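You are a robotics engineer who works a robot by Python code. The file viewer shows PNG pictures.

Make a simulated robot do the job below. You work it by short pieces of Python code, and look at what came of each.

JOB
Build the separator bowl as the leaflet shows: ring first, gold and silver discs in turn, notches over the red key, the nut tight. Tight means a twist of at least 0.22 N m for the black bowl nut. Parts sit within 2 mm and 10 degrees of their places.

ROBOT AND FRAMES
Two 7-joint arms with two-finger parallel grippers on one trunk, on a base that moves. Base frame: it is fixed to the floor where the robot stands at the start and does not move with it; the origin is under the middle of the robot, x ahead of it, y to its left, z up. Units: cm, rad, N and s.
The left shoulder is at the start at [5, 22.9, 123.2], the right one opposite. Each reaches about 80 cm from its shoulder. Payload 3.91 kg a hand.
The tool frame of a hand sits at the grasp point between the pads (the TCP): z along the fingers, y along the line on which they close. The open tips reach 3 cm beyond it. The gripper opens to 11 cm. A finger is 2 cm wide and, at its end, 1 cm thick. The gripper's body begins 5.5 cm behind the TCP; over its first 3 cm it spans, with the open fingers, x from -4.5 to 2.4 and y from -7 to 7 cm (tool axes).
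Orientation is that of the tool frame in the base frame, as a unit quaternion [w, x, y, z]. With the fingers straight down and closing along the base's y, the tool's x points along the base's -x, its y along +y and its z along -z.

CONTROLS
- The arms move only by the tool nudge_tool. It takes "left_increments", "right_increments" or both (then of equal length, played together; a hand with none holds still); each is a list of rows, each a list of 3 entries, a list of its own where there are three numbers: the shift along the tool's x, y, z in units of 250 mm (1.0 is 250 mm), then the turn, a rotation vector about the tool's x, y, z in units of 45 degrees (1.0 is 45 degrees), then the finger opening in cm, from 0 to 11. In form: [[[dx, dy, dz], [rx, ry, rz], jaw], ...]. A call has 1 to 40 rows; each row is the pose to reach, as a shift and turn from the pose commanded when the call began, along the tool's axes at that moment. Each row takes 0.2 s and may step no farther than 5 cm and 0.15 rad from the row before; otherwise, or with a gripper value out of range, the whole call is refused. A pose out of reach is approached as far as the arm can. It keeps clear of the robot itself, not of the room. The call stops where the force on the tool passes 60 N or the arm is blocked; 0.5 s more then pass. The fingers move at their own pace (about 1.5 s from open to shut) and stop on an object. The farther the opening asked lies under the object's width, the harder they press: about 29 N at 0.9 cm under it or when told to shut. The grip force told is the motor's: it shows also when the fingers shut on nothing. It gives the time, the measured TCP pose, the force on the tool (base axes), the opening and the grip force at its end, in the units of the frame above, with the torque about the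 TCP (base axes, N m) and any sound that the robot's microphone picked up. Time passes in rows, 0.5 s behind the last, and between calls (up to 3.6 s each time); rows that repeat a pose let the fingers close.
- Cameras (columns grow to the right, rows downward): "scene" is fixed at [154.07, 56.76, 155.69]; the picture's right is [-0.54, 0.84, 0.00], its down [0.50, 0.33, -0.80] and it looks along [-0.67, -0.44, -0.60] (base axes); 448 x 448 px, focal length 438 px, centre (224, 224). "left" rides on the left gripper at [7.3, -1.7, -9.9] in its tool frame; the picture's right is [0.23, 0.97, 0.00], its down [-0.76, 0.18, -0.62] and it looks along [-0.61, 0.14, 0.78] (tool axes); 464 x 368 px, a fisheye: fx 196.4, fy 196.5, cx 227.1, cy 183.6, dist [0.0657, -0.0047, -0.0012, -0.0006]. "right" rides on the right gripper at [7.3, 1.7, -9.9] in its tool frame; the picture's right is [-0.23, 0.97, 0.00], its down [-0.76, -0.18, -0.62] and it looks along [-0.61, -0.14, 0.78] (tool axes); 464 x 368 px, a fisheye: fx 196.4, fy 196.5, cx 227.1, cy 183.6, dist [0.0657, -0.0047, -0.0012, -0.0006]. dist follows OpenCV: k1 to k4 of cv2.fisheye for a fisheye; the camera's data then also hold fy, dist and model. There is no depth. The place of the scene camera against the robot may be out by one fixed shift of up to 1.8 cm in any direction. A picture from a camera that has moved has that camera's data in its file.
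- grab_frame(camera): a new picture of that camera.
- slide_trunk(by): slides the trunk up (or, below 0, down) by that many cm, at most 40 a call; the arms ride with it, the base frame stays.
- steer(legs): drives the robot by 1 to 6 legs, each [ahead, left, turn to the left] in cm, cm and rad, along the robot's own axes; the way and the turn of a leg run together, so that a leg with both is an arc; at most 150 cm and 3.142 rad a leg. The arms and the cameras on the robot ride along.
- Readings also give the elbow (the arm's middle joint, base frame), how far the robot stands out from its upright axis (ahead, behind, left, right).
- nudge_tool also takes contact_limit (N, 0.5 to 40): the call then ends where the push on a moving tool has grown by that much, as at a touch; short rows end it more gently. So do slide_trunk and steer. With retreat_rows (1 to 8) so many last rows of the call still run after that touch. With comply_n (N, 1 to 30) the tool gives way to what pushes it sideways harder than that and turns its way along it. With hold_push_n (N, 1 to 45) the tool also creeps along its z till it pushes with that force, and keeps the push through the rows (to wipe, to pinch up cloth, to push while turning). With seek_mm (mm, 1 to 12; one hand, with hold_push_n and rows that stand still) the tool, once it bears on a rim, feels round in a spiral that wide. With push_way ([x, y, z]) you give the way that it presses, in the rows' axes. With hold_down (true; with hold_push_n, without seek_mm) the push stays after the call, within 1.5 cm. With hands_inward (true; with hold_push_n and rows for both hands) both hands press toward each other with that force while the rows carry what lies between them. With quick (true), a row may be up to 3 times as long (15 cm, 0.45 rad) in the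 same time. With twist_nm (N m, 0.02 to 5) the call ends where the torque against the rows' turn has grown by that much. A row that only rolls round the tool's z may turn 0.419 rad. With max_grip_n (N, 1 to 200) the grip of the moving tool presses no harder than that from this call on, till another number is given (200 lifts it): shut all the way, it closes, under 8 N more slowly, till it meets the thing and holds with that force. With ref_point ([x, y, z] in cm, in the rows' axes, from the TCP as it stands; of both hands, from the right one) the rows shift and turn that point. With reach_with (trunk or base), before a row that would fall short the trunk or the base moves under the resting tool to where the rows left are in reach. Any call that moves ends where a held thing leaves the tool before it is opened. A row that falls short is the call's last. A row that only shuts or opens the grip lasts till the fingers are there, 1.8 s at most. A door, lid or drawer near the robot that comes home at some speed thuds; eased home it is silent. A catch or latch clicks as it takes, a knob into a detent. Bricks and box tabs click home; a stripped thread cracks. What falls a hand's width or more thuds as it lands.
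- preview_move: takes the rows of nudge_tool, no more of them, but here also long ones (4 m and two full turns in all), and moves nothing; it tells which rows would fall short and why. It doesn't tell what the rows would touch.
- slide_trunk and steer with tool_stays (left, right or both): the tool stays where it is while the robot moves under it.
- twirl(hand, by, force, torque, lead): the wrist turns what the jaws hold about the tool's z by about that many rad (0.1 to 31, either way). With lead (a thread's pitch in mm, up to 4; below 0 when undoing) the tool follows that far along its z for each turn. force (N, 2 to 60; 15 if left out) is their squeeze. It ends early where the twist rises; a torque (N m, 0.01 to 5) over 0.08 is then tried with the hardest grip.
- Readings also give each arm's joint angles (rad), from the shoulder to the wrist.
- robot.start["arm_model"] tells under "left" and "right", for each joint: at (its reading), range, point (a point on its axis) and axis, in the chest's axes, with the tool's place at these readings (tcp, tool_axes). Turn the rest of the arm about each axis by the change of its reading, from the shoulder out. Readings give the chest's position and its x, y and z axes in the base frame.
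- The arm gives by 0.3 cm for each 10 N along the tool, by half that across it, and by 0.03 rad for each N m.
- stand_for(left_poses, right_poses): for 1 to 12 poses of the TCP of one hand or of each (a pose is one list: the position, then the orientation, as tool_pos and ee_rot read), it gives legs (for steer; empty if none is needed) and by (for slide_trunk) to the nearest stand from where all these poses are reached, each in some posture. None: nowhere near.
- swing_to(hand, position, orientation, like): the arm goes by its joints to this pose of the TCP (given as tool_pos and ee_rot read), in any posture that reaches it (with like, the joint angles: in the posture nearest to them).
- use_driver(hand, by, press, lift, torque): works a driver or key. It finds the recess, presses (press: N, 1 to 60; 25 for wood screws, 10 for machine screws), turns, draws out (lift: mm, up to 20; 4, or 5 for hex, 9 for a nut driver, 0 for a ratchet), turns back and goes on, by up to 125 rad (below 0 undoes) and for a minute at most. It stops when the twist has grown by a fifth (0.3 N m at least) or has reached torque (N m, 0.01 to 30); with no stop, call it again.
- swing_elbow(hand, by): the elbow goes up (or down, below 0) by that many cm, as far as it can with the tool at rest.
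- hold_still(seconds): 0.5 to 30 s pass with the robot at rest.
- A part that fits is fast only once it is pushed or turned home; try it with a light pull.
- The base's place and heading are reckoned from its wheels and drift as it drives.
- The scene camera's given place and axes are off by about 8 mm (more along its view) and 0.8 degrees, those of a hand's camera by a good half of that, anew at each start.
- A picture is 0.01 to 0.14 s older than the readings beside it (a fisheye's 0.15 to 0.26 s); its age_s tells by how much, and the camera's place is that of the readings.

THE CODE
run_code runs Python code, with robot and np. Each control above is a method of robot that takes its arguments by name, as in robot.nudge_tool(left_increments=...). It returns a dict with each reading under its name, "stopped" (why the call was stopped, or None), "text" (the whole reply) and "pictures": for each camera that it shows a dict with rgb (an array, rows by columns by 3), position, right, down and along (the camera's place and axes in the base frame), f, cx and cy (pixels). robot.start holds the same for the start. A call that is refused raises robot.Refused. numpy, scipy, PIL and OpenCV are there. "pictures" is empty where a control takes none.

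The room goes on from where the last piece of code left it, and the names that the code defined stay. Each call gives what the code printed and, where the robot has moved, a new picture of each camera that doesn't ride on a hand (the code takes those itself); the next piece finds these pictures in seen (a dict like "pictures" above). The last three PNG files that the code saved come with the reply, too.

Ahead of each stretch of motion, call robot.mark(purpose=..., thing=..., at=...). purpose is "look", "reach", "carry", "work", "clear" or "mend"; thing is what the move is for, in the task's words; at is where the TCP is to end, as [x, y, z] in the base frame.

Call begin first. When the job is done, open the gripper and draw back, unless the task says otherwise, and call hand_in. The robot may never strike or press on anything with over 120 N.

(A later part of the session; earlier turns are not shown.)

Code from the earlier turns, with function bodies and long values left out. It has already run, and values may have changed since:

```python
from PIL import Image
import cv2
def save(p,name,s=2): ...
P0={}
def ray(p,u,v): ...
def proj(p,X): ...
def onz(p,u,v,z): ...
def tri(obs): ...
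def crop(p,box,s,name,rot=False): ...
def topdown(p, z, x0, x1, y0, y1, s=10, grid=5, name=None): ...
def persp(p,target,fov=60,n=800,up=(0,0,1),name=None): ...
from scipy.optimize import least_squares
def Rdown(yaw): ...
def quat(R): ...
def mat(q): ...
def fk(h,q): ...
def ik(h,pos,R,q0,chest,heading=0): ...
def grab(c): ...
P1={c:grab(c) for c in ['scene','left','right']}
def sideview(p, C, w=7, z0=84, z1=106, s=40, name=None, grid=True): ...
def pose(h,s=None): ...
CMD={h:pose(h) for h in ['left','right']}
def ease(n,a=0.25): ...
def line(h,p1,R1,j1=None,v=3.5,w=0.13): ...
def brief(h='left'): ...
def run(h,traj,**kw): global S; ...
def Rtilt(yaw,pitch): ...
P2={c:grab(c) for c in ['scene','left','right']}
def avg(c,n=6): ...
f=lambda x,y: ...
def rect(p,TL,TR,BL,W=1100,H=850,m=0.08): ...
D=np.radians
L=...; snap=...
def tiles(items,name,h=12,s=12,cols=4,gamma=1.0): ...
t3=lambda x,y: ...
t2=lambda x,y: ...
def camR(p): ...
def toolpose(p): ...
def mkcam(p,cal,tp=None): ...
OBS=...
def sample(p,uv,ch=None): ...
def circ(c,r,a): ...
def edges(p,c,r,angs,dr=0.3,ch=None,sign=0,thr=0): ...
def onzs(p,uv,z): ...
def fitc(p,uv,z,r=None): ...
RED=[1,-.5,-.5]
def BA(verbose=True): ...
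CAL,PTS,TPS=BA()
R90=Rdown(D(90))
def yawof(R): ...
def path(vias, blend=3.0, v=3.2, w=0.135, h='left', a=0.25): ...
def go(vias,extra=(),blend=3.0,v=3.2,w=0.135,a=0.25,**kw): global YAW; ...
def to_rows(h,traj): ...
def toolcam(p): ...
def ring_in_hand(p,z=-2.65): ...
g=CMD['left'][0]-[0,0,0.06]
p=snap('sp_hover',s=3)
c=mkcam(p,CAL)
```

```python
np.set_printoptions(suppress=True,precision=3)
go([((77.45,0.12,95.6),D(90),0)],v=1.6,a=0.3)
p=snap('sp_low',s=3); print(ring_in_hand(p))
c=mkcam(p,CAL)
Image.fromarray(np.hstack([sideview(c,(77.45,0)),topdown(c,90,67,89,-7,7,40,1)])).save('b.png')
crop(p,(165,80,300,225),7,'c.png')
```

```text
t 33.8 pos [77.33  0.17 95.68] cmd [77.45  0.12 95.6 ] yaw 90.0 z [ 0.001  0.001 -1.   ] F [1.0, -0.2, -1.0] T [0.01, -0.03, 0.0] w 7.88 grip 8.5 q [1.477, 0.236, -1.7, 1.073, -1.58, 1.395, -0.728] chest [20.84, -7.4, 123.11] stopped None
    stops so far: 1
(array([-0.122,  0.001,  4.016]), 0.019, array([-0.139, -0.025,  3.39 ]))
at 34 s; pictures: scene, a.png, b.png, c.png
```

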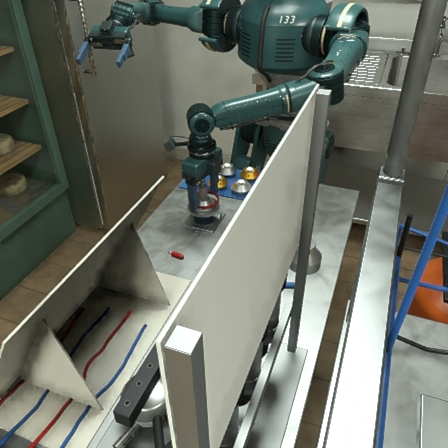

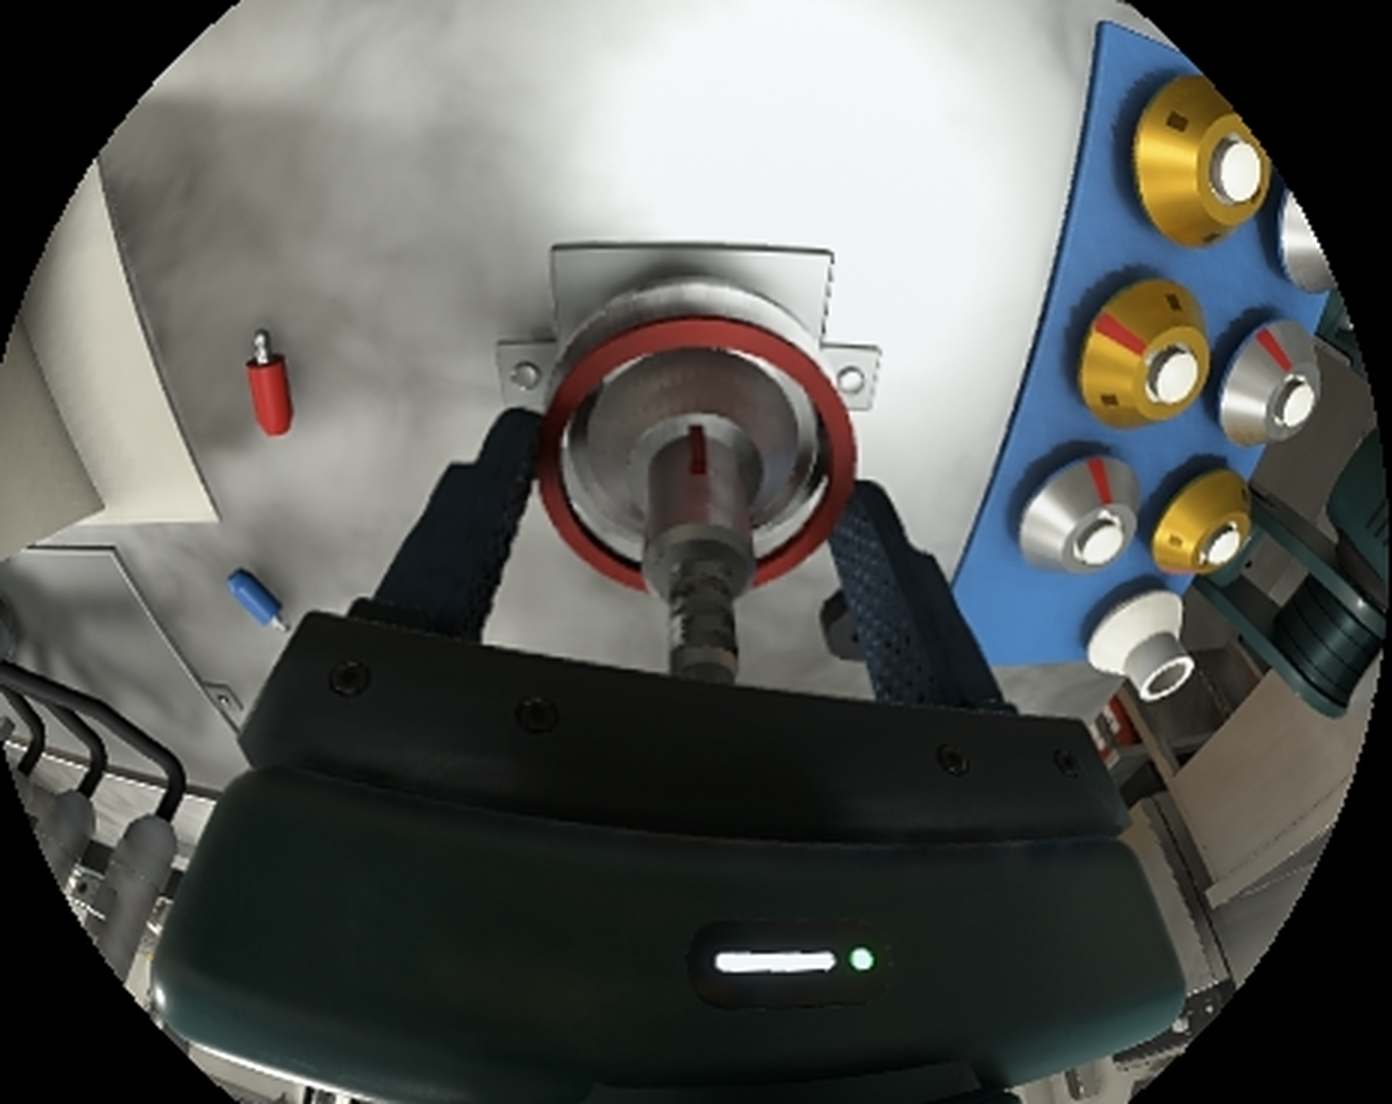

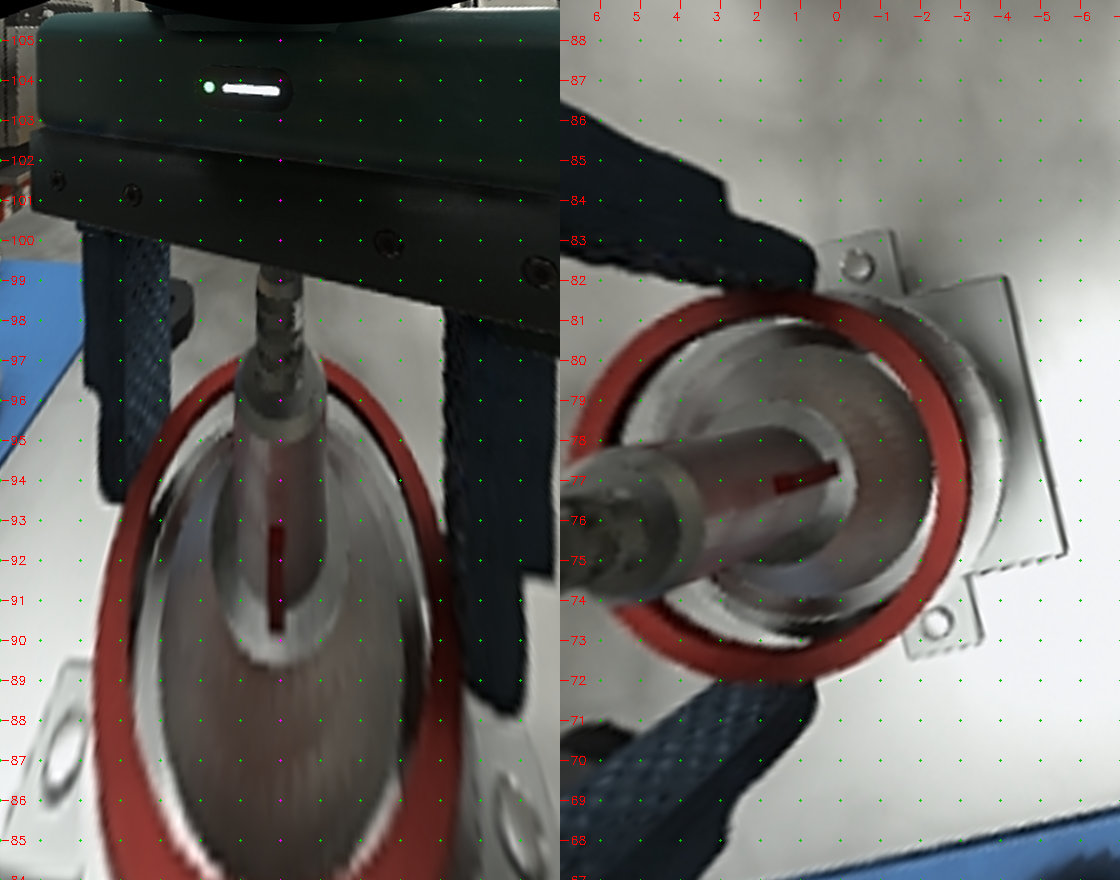

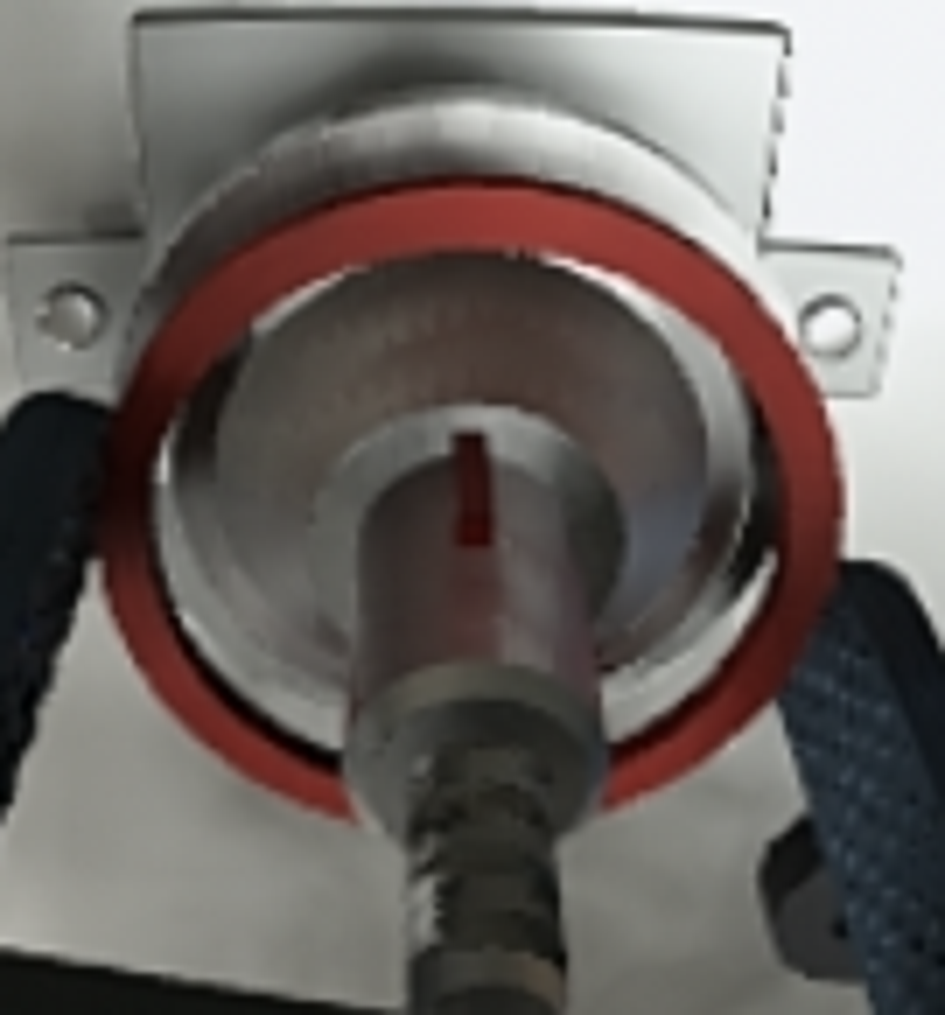

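```python
NEW={'boltF':{'slip':t3(727,38),'sp_hover':t3(568,308),'sp_low':t3(525,375)},
'boltN':{'P1':t2(347,298),'sp_hover':t3(808,312),'sp_low':t3(851,379)},
'pl2':{'sp_hover':t3(590,213),'sp_low':t3(553,247)},
'pl3':{'sp_hover':t3(789,217),'sp_low':t3(831,252)},
'pl4':{'slip':t3(756,148),'ring_hover':t3(829,45)},
'plc':{'slip':t3(964,175)},
'leafc':{'slip':t3(341,217),'sp_hover':t3(298,436),'sp_low':t3(217,521)},
'mats':{'slip':t3(1099,398)},
'matc':{'slip':t3(1056,420)},
'nut':{'slip':t3(1017,349)},
'matd':{'P1':t2(241,252),'sp_hover':t3(992,42),'sp_low':t3(1104,22)},
'pA':{'P1':t2(366,158),'slip':t3(1309,285),'sp_hover':t3(1127,452),'sp_low':t3(1222,546)},
'pB':{'P1':t2(298,161),'sp_hover':t3(1177,326),'sp_low':t3(1297,405)},
'pC':{'P1':t2(238,168),'sp_hover':t3(1218,189)},
'pD':{'P1':t2(367,227),'slip':t3(1220,250),'sp_hover':t3(1015,439),'sp_low':t3(1101,543)},
'pE':{'P1':t2(306,229),'sp_hover':t3(1057,302),'sp_low':t3(1174,376)},
'pF':{'P1':t2(251,231),'sp_hover':t3(1096,144),'sp_low':t3(1240,172)}}
def peg(p,u,v,z=89.2):
    c=mkcam(p,CAL); x=onz(c,u,v,z)
    for it in range(2):
        uv=edges(c,(x[0],x[1],z),0.98,range(0,360,6),0.25,[0,0,1],-1); x,e=fitc(c,uv,z)
    return tuple(proj(c,[x[0],x[1],z])),x,e
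for n in NEW:
    for v,uv in NEW[n].items():
        if n[0]=='p' and n[1] in 'ABCDEF':
            uv2,x,e=peg(L[v],*uv); print(n,v,np.array(uv2)-uv,x,round(e,3))
            if v!='P1': uv=uv2
        OBS.setdefault(n,{})[v]=uv
CAL,PTS,TPS=BA()
```

```text
pA P1 [-0.863  0.576] [53.122 -0.68   0.889] 0.029
pA slip [1.077 0.455] [52.121 -0.892  0.969] 0.025
pA sp_hover [1.051 0.341] [52.493 -0.806  0.969] 0.031
pA sp_low [0.77  0.467] [51.977 -0.612  0.983] 0.04
pB P1 [-0.388  0.835] [54.612 -8.009  0.876] 0.042
pB sp_hover [0.547 0.979] [54.067 -8.013  0.961] 0.027
pB sp_low [0.514 0.04 ] [53.625 -7.901  0.979] 0.025
pC P1 [-0.438 -0.181] [ 55.97  -15.243   1.001] 0.123
pC sp_hover [0.599 0.123] [ 55.665 -15.167   0.963] 0.024
pD P1 [ 0.732 -0.007] [60.661  0.869  0.856] 0.024
pD slip [ 0.125 -0.026] [59.899  0.868  0.968] 0.014
pD sp_hover [0.372 1.175] [60.159  0.887  0.963] 0.033
pD sp_low [0.526 0.679] [59.766  1.108  0.989] 0.021
pE P1 [0.49  0.578] [62.33  -6.306  0.93 ] 0.048
pE sp_hover [0.669 0.454] [61.742 -6.308  0.962] 0.017
pE sp_low [1.004 0.632] [61.403 -6.18   0.963] 0.019
pF P1 [-0.383  1.041] [ 63.794 -13.542   0.949] 0.047
pF sp_hover [0.144 0.123] [ 63.299 -13.479   0.951] 0.022
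pF sp_low [ 0.277 -0.112] [ 63.029 -13.413   0.96 ] 0.012
cal [ 0.168 -0.5    0.081 -0.008  0.    -0.004] sd [0.081 0.039 0.161 0.002 0.003 0.002] g [-0.072  0.018 -0.02   2.302 -6.301  4.507  2.478] rms 0.62 max 3.7
matc [61.79 12.49 86.21]
mats [59.97 10.41 86.34]
nut [66.86  9.6  87.28]
plc [72.32  3.35 86.39]
leafc [98.1  10.97 85.95]
ring [83.19 17.41 86.08]
boltF [83.12  1.22 86.  ]
boltN [72.   -1.32 86.27]
pl2 [82.71 -3.43 86.29]
pl3 [74.34 -5.36 86.83]
pl4 [80.92  5.19 85.83]
matd [ 67.91 -16.12  86.07]
pA [52.78 -0.77 89.59]
pB [54.22 -7.88 89.51]
pC [ 55.8  -14.98  89.51]
pD [60.38  0.87 89.6 ]
pE [61.92 -6.23 89.6 ]
pF [ 63.29 -13.34  89.42]
P1 [-0.012 -0.001  0.012  0.    -0.     0.001]
ring_hover [-0.014 -0.066  0.026 -0.001  0.     0.   ]
slip [ 0.028 -0.003 -0.009  0.    -0.002  0.   ]
sp_hover [-0.045  0.128  0.024  0.001  0.002 -0.   ]
sp_low [ 0.044 -0.017 -0.064 -0.001  0.    -0.001]
at 34 s; pictures: none, as the robot has not moved
```

```python
def cam(n): return mkcam(L[n],CAL,TPS.get(n))
def overlay(c,curves,box,s=6,pts=None,gamma=1.0):
    u0,v0,u1,v1=box
    V,U=np.mgrid[0:(v1-v0)*s,0:(u1-u0)*s]
    im=cv2.remap(c['rgb'],(u0+U/s).astype(np.float32),(v0+V/s).astype(np.float32),cv2.INTER_CUBIC)
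    im=np.ascontiguousarray((255*(im/255.)**gamma).astype(np.uint8))
    cols=[(0,255,0),(255,0,255),(0,160,255),(255,128,0),(0,0,255),(255,0,0),(0,255,255),(255,255,0)]
    for i,X in enumerate(curves):
        for u,v in proj(c,X): cv2.circle(im,(int(round((u-u0)*s)),int(round((v-v0)*s))),1,cols[i%8],-1)
    if pts is not None:
        for u,v in pts: cv2.circle(im,(int(round((u-u0)*s)),int(round((v-v0)*s))),1,(255,0,0),-1)
    return im
def hcat(ims):
    H=max(i.shape[0] for i in ims); return np.hstack([np.pad(i,((0,H-i.shape[0]),(0,0),(0,0))) for i in ims])
A72=D(np.arange(0,360,6.))
SP=np.array([77.45,0.0])
CIR={'ctop':[1.68,92.5,{'slip':range(-20,130,4),'sp_low':list(range(-150,-90,3))+list(range(-66,0,3))},-1],
     'cbot':[2.77,90.7,{'slip':range(-10,170,4),'sp_hover':range(-140,-10,4),'sp_low':list(range(-170,-110,3))+list(range(-50,-32,3))},1],
     'tbot':[1.15,92.5,{'slip':range(-10,140,4),'sp_low':list(range(-135,-92,3))+list(range(-62,0,3))},1]}
for it in range(3):
    data=[(k,v,edges(cam(v),(*SP,CIR[k][1]),CIR[k][0],a,0.25,None,CIR[k][3])) for k in CIR for v,a in CIR[k][2].items()]
    rays=[(list(CIR).index(k),cam(v)['position'],np.array([ray(cam(v),*q)[1] for q in uv])) for k,v,uv in data]
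    def f(x):
        r=[]
        for i,o,d in rays:
            X=o+d*((x[3+2*i]-o[2])/d[:,2])[:,None]; r.append(np.linalg.norm(X[:,:2]-x[:2],axis=1)-x[2+2*i])
        return np.concatenate(r)
    s=least_squares(f,np.r_[SP,np.ravel([CIR[k][:2] for k in CIR])],loss='soft_l1',f_scale=0.02)
    SP=s.x[:2]
    for i,k in enumerate(CIR): CIR[k][:2]=s.x[2+2*i:4+2*i]
    print(s.x,np.median(np.abs(s.fun)))
model=[CIR[k][:2] for k in CIR]+[(3.2,90.65),(4.2,90.0),(1.15,96.3),(0.55,99.0)]
cv=[circ((*SP,z),r,A72) for r,z in model]
Image.fromarray(hcat([overlay(cam('sp_hover'),cv,(185,65,275,160),7),overlay(cam('sp_low'),cv,(175,85,290,235),6)])).save('a.png')
Image.fromarray(hcat([overlay(cam('slip'),cv,(250,0,365,65),7),overlay(cam('P1'),cv,(150,150,200,205),9)])).save('b.png')
```

```text
[77.524  0.005  1.673 92.731  2.838 91.313  1.116 92.752] 0.019564476072712944
[77.527  0.006  1.66  92.697  2.84  91.322  1.117 92.753] 0.020851060273978428
[77.526  0.005  1.66  92.693  2.839 91.321  1.118 92.753] 0.022284701236446103
at 34 s; pictures: a.png, b.png
```

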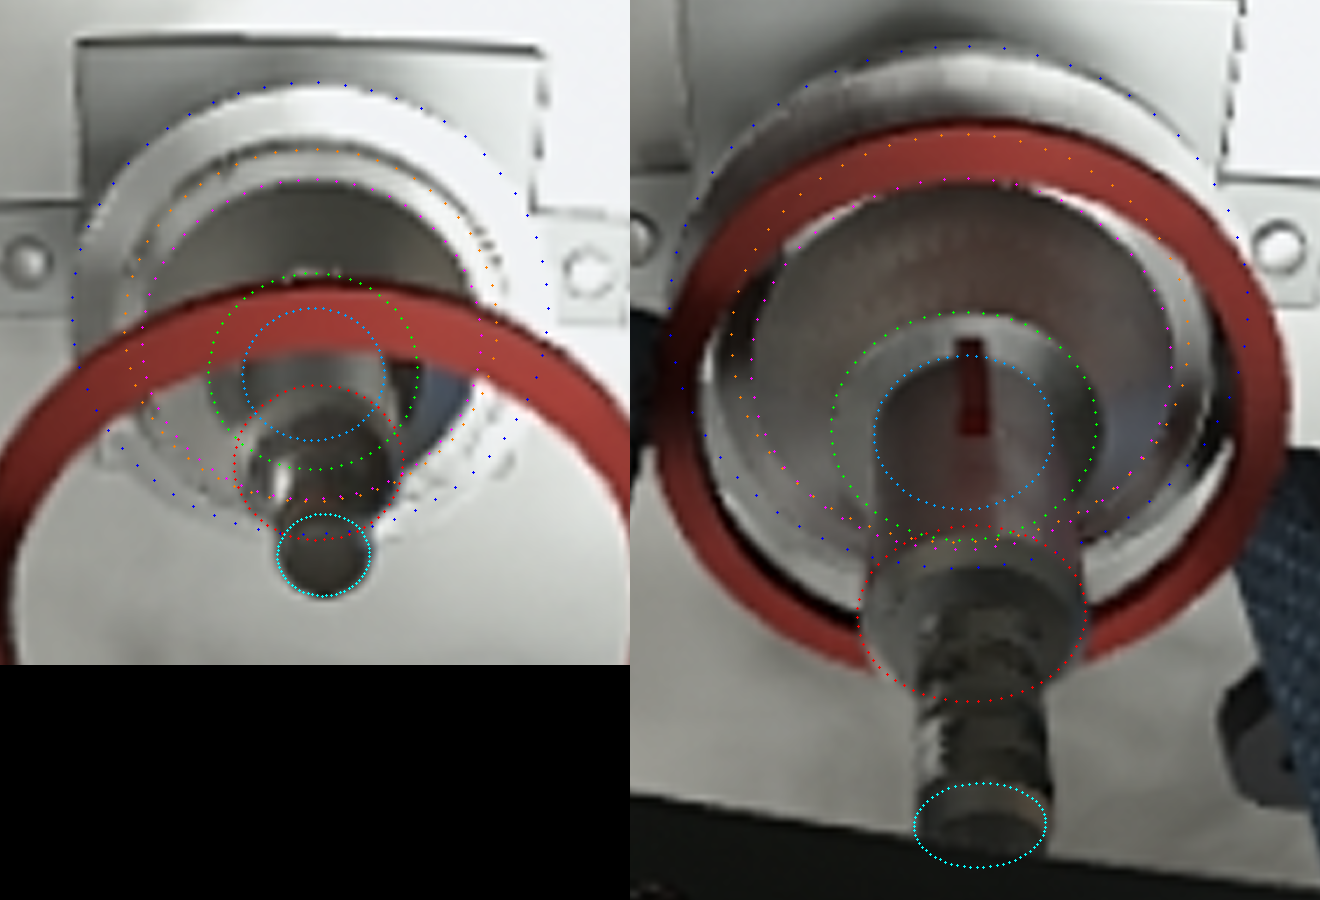

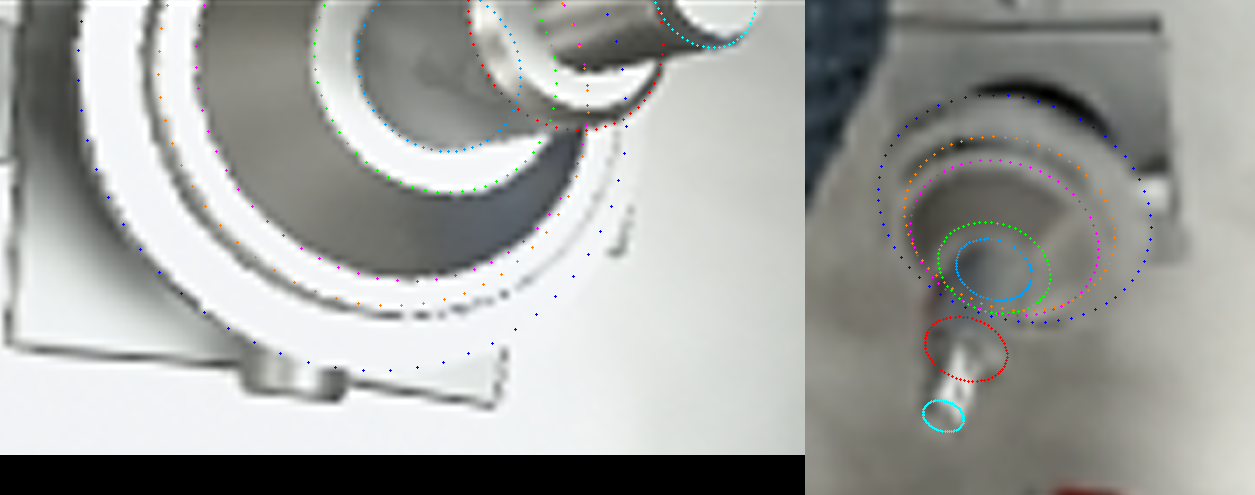

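```python
print(TPS['sp_low'][0],CMD['left'][0])
g=CMD['left'][0].copy(); g[:2]+=SP+[0,0.12]-TPS['sp_low'][0][:2]; print(g)
robot.mark(purpose="carry",thing="ring",at=[77.53,0.12,93.8])
run('left',[(np.array([g[0],g[1],z]),R90,0) for z in [95.3,94.9,94.6,94.4,94.25]+list(np.arange(94.1,93.0,-0.1))],contact_limit=2.5)
p=snap('ring_set',s=2); print(ring_in_hand(p),toolpose(p)[0])
crop(p,(165,80,300,225),7,'c.png')
```

```text
[77.438  0.149 95.551] [77.45  0.12 95.6 ]
[77.538  0.096 95.6  ]
t 35.3 pos [77.51  0.05 94.68] cmd [77.51  0.05 94.68] yaw 90.0 z [ 0.001  0.001 -1.   ] F [0.0, -0.4, -0.2] T [0.02, 0.01, 0.01] w 7.88 grip 8.4 q [1.459, 0.229, -1.705, 1.056, -1.588, 1.379, -0.735] chest [20.84, -7.4, 123.11] stopped stopped in row 5 (left hand): the force on the tool changed by as much as was asked; the commanded pose now lies on the row's line, as far along as the tool got
    stops so far: 1 | stopped in row 5 (left hand): the force on the tool changed by as much as was asked; the commanded pose now lies on the row's line, as far along as the tool got
(array([-0.127, -0.004,  4.013]), 0.014, array([-0.12 ,  0.002,  3.406])) [77.561  0.078 94.657]
at 35 s; pictures: scene, a.png, c.png
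```

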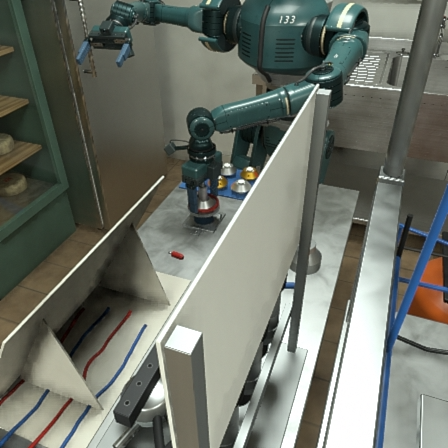

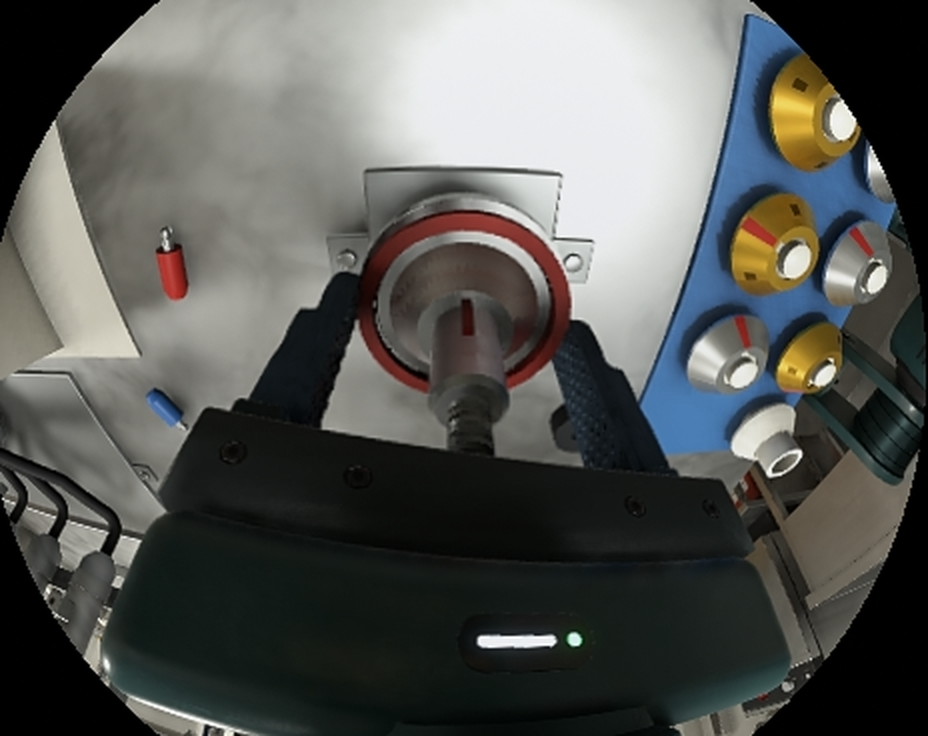

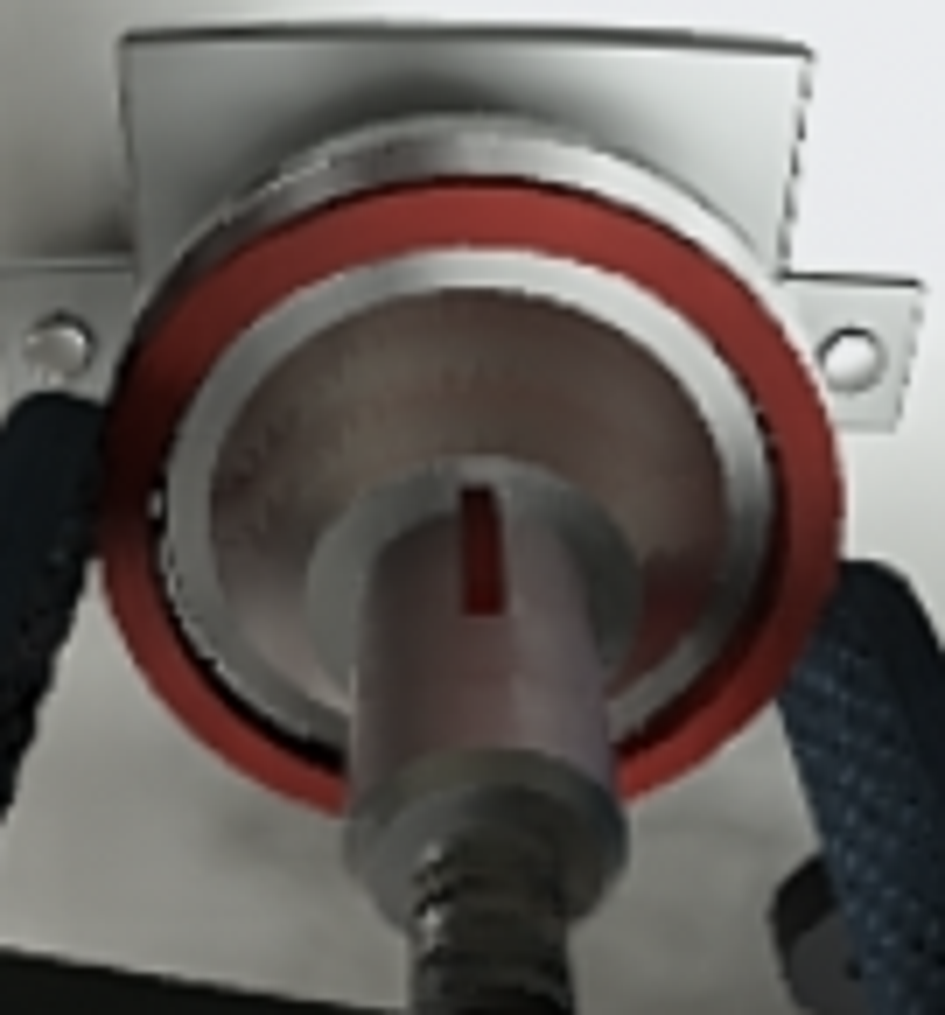

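```python
def spindle_in_hand(p,use=('ctop','cbot','tbot'),angs=None,freez=False):
    # centre of the spindle in the hand frame (yaw-0 layout), from circles of known size
    c=toolcam(p); t,R=toolpose(p); yw=yawof(R); M=Rdown(0)@R.T
    x0=M@(np.r_[SP,92.7]-t)
    AN={'ctop':list(range(120,178,3))+list(range(208,270,3)),'cbot':list(range(125,265,3)),'tbot':list(range(140,176,3))+list(range(210,250,3))}
    x=x0.copy()
    for it in range(3):
        rays=[]
        for k in use:
            uv=edges(c,x+[0,0,CIR[k][1]-92.7],CIR[k][0],AN[k],0.2,None,CIR[k][3]); rays.append((k,np.array([ray(c,*q)[1] for q in uv])))
        o=c['position']
        def f(x):
            r=[[(x[2]-x0[2])*(0.01 if freez else 5)]]
            for k,d in rays:
                X=o+d*((x[2]+CIR[k][1]-92.7-o[2])/d[:,2])[:,None]; r.append(np.linalg.norm(X[:,:2]-x[:2],axis=1)-CIR[k][0])
            return np.concatenate(r)
        x=least_squares(f,x,loss='soft_l1',f_scale=0.02).x
    return x,x0
for n in ['sp_low','ring_set']: print(n,spindle_in_hand(L[n]),spindle_in_hand(L[n],freez=True)[0])
p=L['ring_set']; c=toolcam(p); x=spindle_in_hand(p)[0]
cv=[circ(x+[0,0,z-92.7],r,A72) for r,z in [CIR[k][:2] for k in CIR]+[(3.3,91.32),(4.2,90.7),(1.12,96.4)]]+[circ((-0.12,0,-2.65),3.42,A72),circ((-0.12,0,-3.0),3.42,A72)]
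Image.fromarray(overlay(c,cv,(170,85,295,230),8,gamma=0.7)).save('a.png')
cv=[circ((*SP,z),r,A72) for r,z in [(3.3,91.32),(3.3,90.7),(4.2,90.7),(0.45,99.4)]]
Image.fromarray(hcat([overlay(cam('sp_hover'),cv,(185,65,275,160),7),overlay(cam('slip'),cv,(250,0,365,65),6)])).save('b.png')
```

```text
sp_low (array([-0.106, -0.044, -2.914]), array([-0.165, -0.132, -2.915])) [-0.13  -0.055 -2.854]
ring_set (array([-0.052,  0.032, -1.955]), array([-0.073,  0.035, -1.957])) [-0.089  0.01  -1.847]
at 35 s; pictures: a.png, b.png
```

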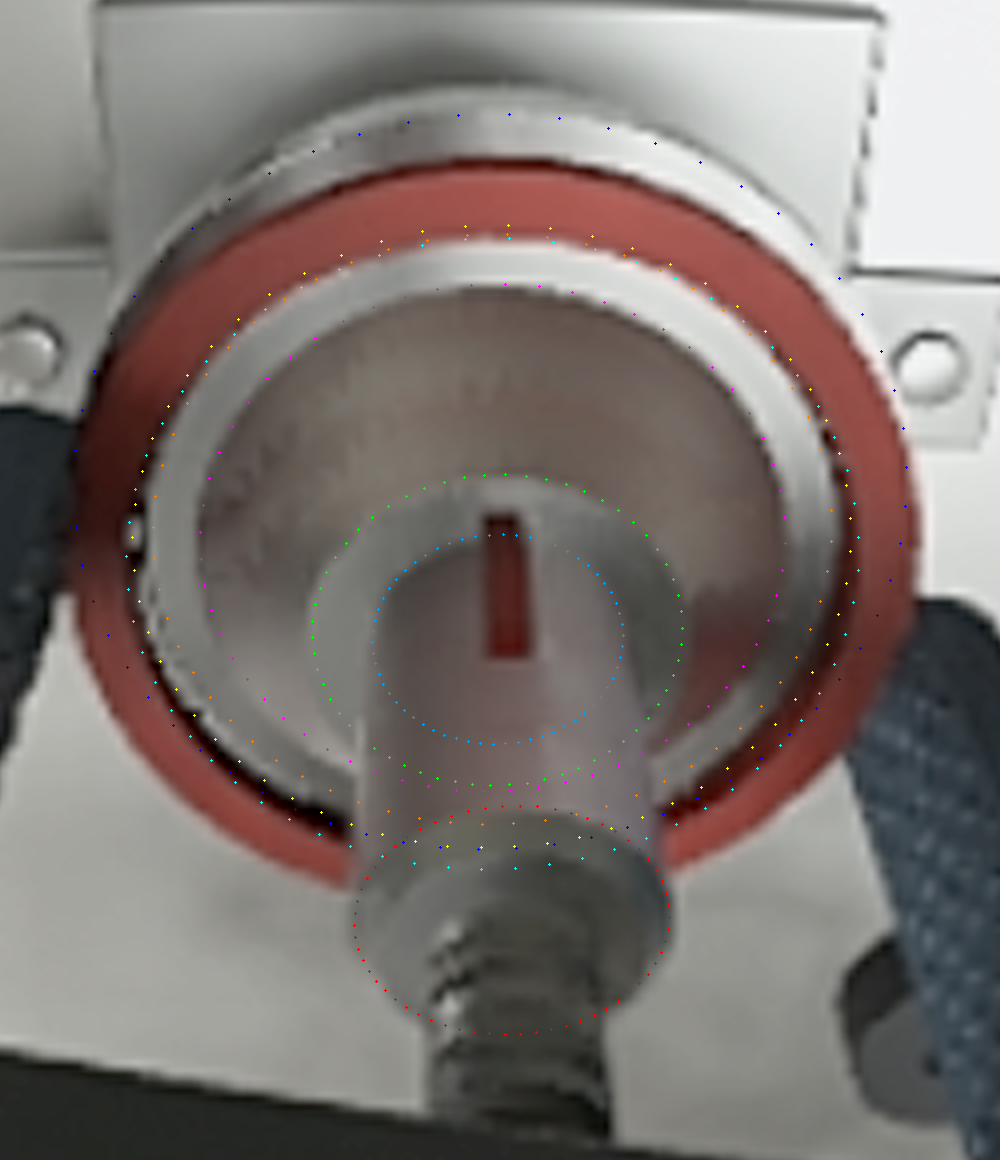

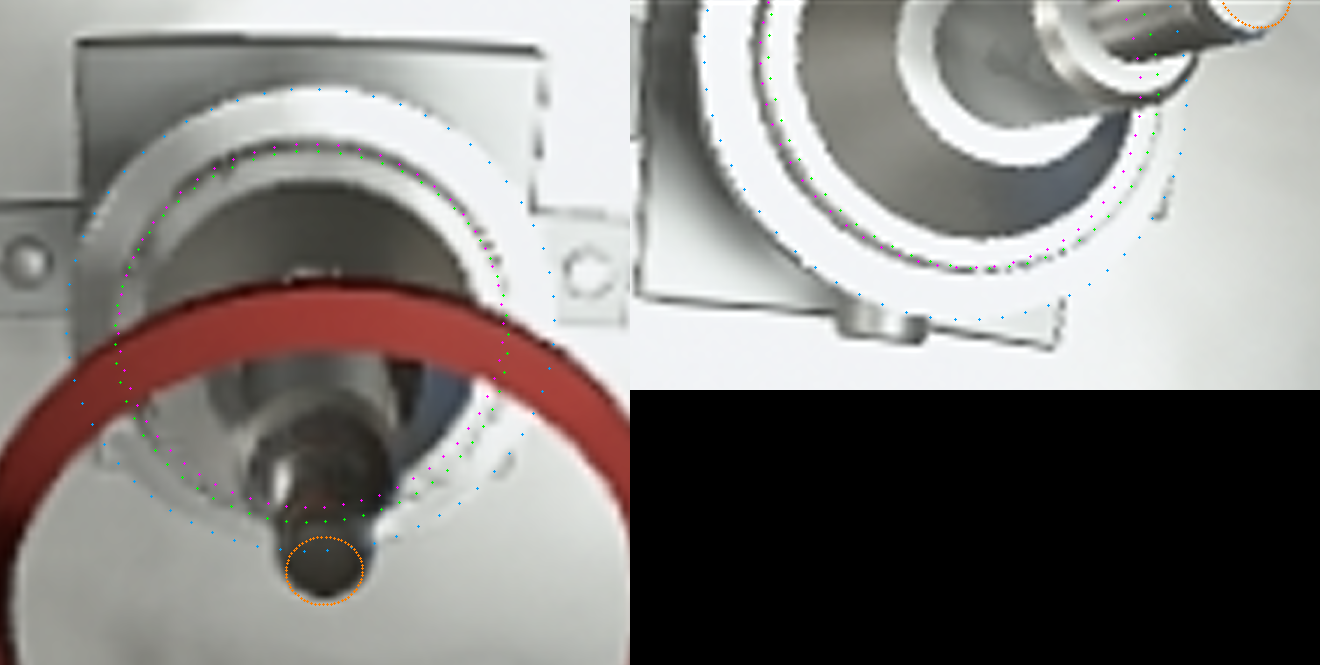

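```python
CMD['left']=(np.array([77.54,0.09,94.66]),R90); g=CMD['left'][0]
robot.mark(purpose="clear",thing="ring",at=[77.5,0.1,103])
run('left',[(g,R90,8.8)])
p=snap('ring_rel',fn=None); c=toolcam(p); x=spindle_in_hand(p)[0]; print(x)
for z in [-3.4,-3.6,-3.8,-4.0]: print(z,ring_in_hand(p,z))
crop(p,(165,80,300,225),7,'c.png')
```

```text
t 35.9 pos [77.51  0.05 94.68] cmd [77.54  0.09 94.66] yaw 90.0 z [ 0.001  0.001 -1.   ] F [-0.6, 0.0, -0.1] T [-0.02, -0.01, -0.01] w 8.8 grip 0.1 q [1.459, 0.229, -1.705, 1.056, -1.588, 1.379, -0.735] chest [20.84, -7.4, 123.11] stopped None
    stops so far: 1
[-0.059  0.027 -1.96 ]
-3.4 (array([-0.122,  0.014,  4.034]), 0.013, array([-0.058,  0.027,  3.449]))
-3.6 (array([-0.014,  0.047,  4.093]), 0.013, array([0.046, 0.061, 3.497]))
-3.8 (array([0.095, 0.08 , 4.154]), 0.015, array([0.156, 0.094, 3.548]))
-4.0 (array([0.203, 0.113, 4.212]), 0.015, array([0.251, 0.124, 3.589]))
at 36 s; pictures: scene, c.png
```

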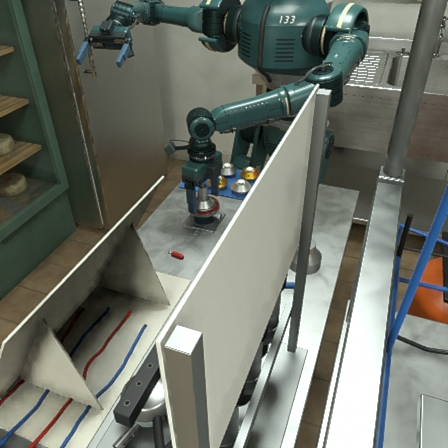

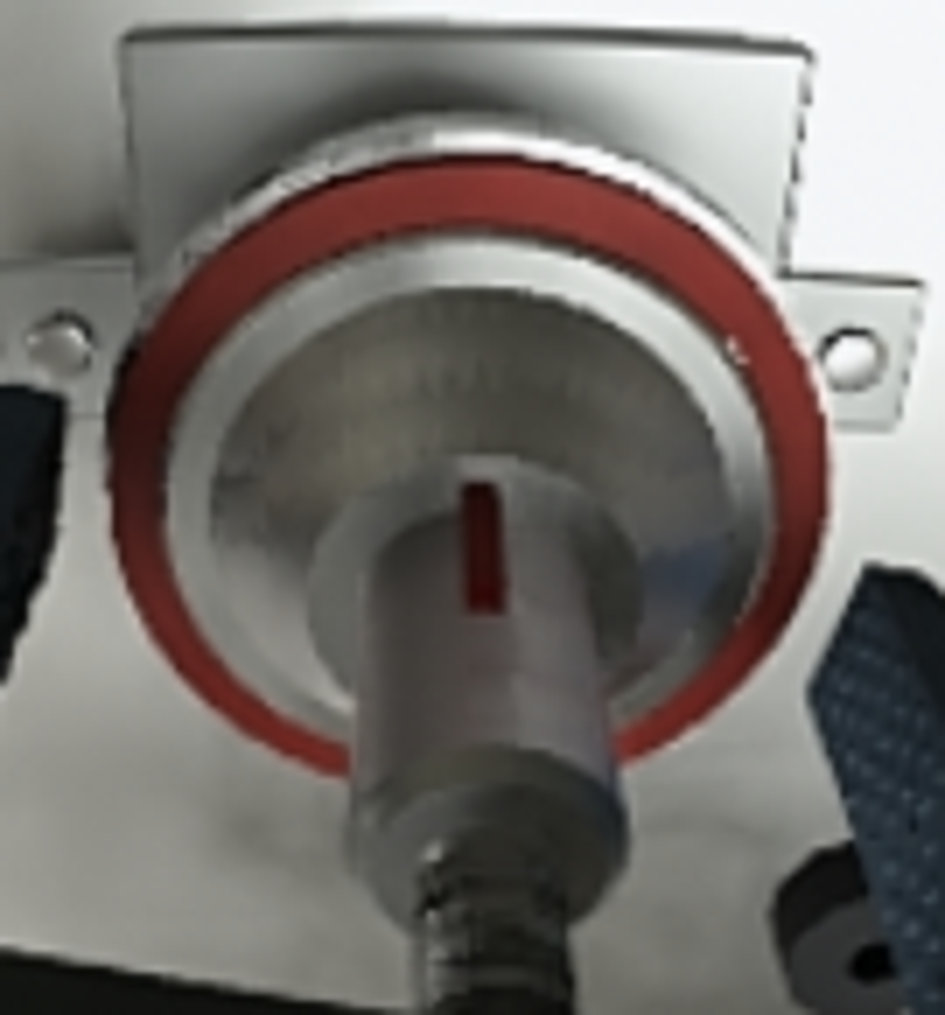

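```python
def fit_rz(data,c0,r,z):
    rays=[(c['position'],np.array([ray(c,*q)[1] for q in uv])) for c,uv in data]
    def f(x):
        return np.concatenate([np.linalg.norm((o+d*((x[1]-o[2])/d[:,2])[:,None])[:,:2]-c0,axis=1)-x[0] for o,d in rays])
    s=least_squares(f,[r,z],loss='soft_l1',f_scale=0.02); return s.x,np.median(np.abs(s.fun))
d=[(cam('slip'),edges(cam('slip'),(*SP,90.8),4.25,range(5,85,3),0.3,None,-1)),(cam('sp_hover'),edges(cam('sp_hover'),(*SP,90.8),4.25,range(-120,-40,3),0.3,None,-1)),(cam('sp_low'),edges(cam('sp_low'),(*SP,90.8),4.25,range(-115,-40,3),0.25,None,-1))]
print('flange',fit_rz(d,SP,4.25,90.8))
def fit3d(c,uv,r,x0):
    o=c['position']; d=np.array([ray(c,*q)[1] for q in uv])
    def f(x):
        n=np.array([x[3],x[4],1]); X=o+d*(((x[:3]-o)@n)/(d@n))[:,None]; return np.linalg.norm(X-x[:3],axis=1)-r
    s=least_squares(f,np.r_[x0,0,0],loss='soft_l1',f_scale=0.02); return s.x,np.median(np.abs(s.fun))
for n,z in [('ring_set',-2.65),('ring_rel',-3.35)]:
    c=toolcam(L[n]); uv=edges(c,(-0.13,0,z),4.02,range(35,350,2),0.25,RED,-1); print(n,fit3d(c,uv,4.016,(-0.13,0,z)))
ims=[]
for v in ['P1','sp_hover']:
    row=[]
    for k in 'ABCDEF':
        x,y,_=PTS['p'+k]; row.append(topdown(cam(v),88.6,x-3.6,x+3.6,y-3.6,y+3.6,30,0)[:216,:216])
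    ims.append(np.hstack(row))
Image.fromarray(np.vstack(ims)).save('a.png')
Image.fromarray(hcat([sideview(cam('sp_low'),PTS['pE'],4,83,93,70),sideview(cam('sp_low'),PTS['pD'],4,83,93,70)])).save('b.png')
ps=avg('scene',6); crop(ps,(175,160,235,235),12,'c.png')
```

```text
flange (array([ 4.229, 90.57 ]), np.float64(0.023297132060289272))
ring_set (array([-0.1  , -0.001, -2.718, -0.015, -0.007]), np.float64(0.011211791029668294))
ring_rel (array([-0.134,  0.012, -3.405, -0.02 , -0.006]), np.float64(0.009680174845240419))
at 36 s; pictures: a.png, b.png, c.png
```

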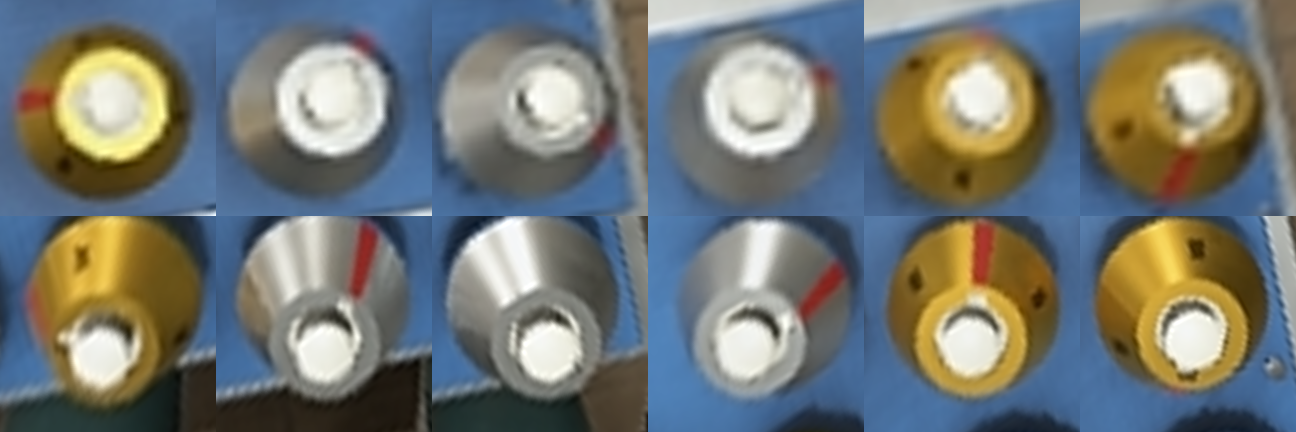

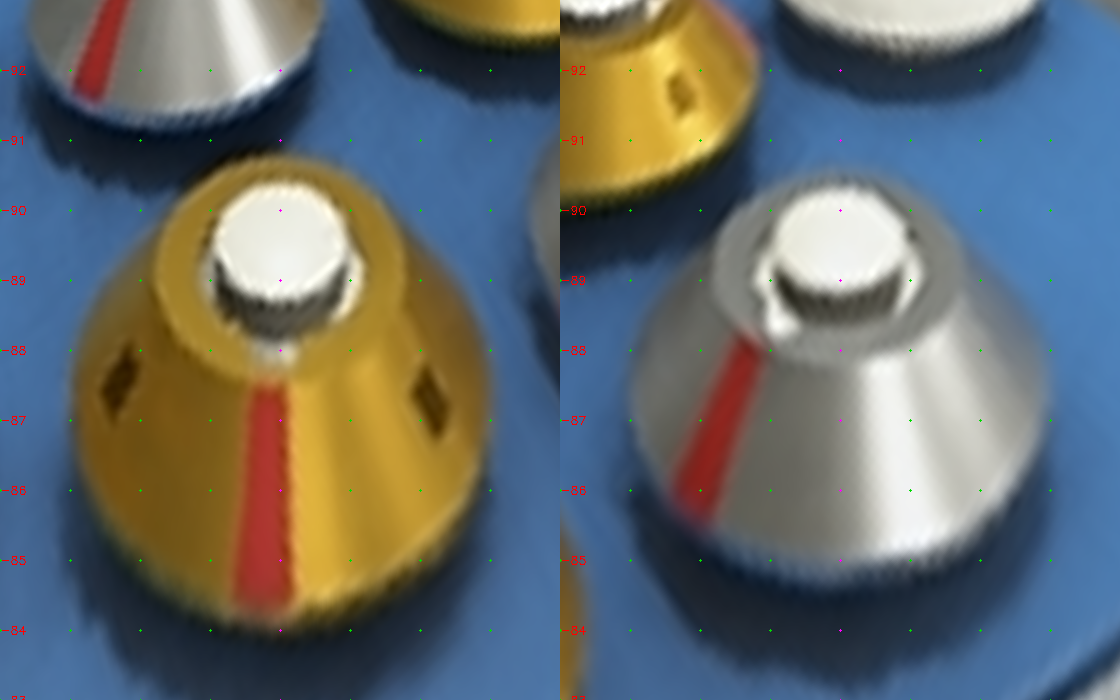

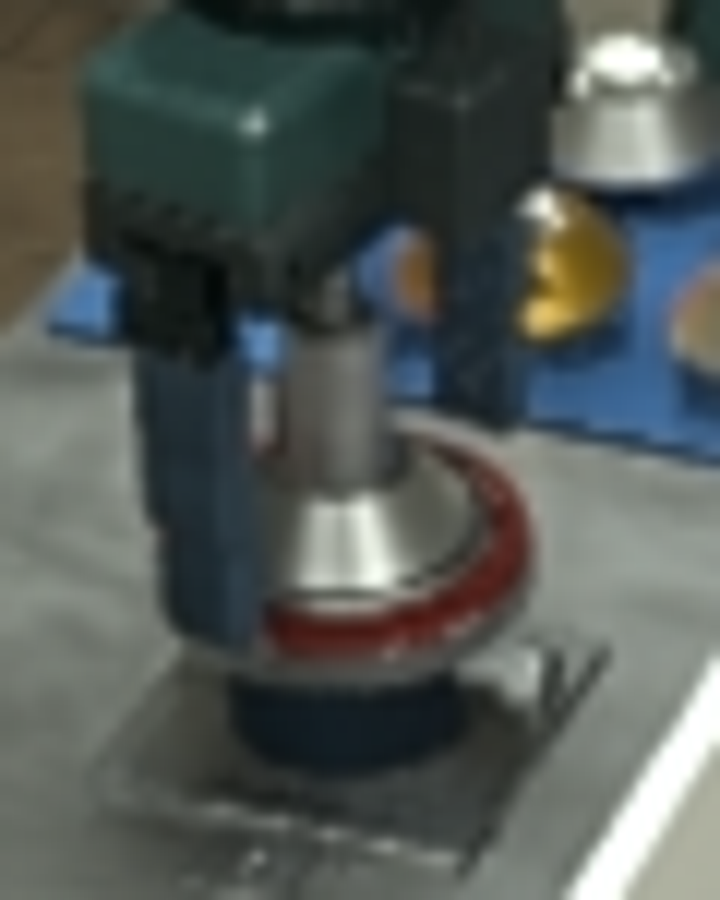

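```python
def polar(c,z,r0,r1,a0,a1,s=150,na=300,C=None):
    C=SP if C is None else C
    Rr,A=np.meshgrid(np.arange(r0,r1,1/s),D(np.linspace(a0,a1,na)),indexing='ij')
    uv=proj(c,circ((C[0],C[1],z),Rr,A)).astype(np.float32)
    im=np.ascontiguousarray(cv2.remap(c['rgb'],uv[...,0],uv[...,1],cv2.INTER_CUBIC))
    for r in np.arange(r0,r1,0.1):
        y=int(round((r-r0)*s)); cv2.line(im,(na//2-3,y),(na//2+3,y),(0,200,0),1)
        if abs(r*5-round(r*5))<1e-3: cv2.putText(im,'%.1f'%r,(2,y+4),0,0.4,(255,0,255),1)
    return im
ims=[]
for v in ['slip','ring_hover','ring2_up','P1']:
    c=cam(v); d=c['position']-np.r_[SP,91.32]; az=np.degrees(np.arctan2(d[1],d[0])); print(v,az,np.hypot(*d[:2]),d[2])
    ims.append(polar(c,91.32,2.2,6.2,az-35,az+35,200))
Image.fromarray(hcat(ims)).save('a.png')
sc=dict(P0['scene']); sc['rgb']=np.mean([q['scene']['rgb'] for q in (P0,P1,P2)],0).astype(np.uint8)
Image.fromarray(hcat([sideview(sc,(77.5,0.5),5,85,95,60),sideview(ps,(77.5,0.5),5,85,95,60)])).save('b.png')
```

```text
slip 41.77043160645232 8.646229705148572 20.587403399102115
ring_hover 53.259668246472735 11.5391756811804 13.950116514030668
ring2_up 49.771703885185204 11.304434035890921 11.593922547135605
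P1 168.3034897269325 33.549054041759625 40.956813936159335
at 36 s; pictures: a.png, b.png
```

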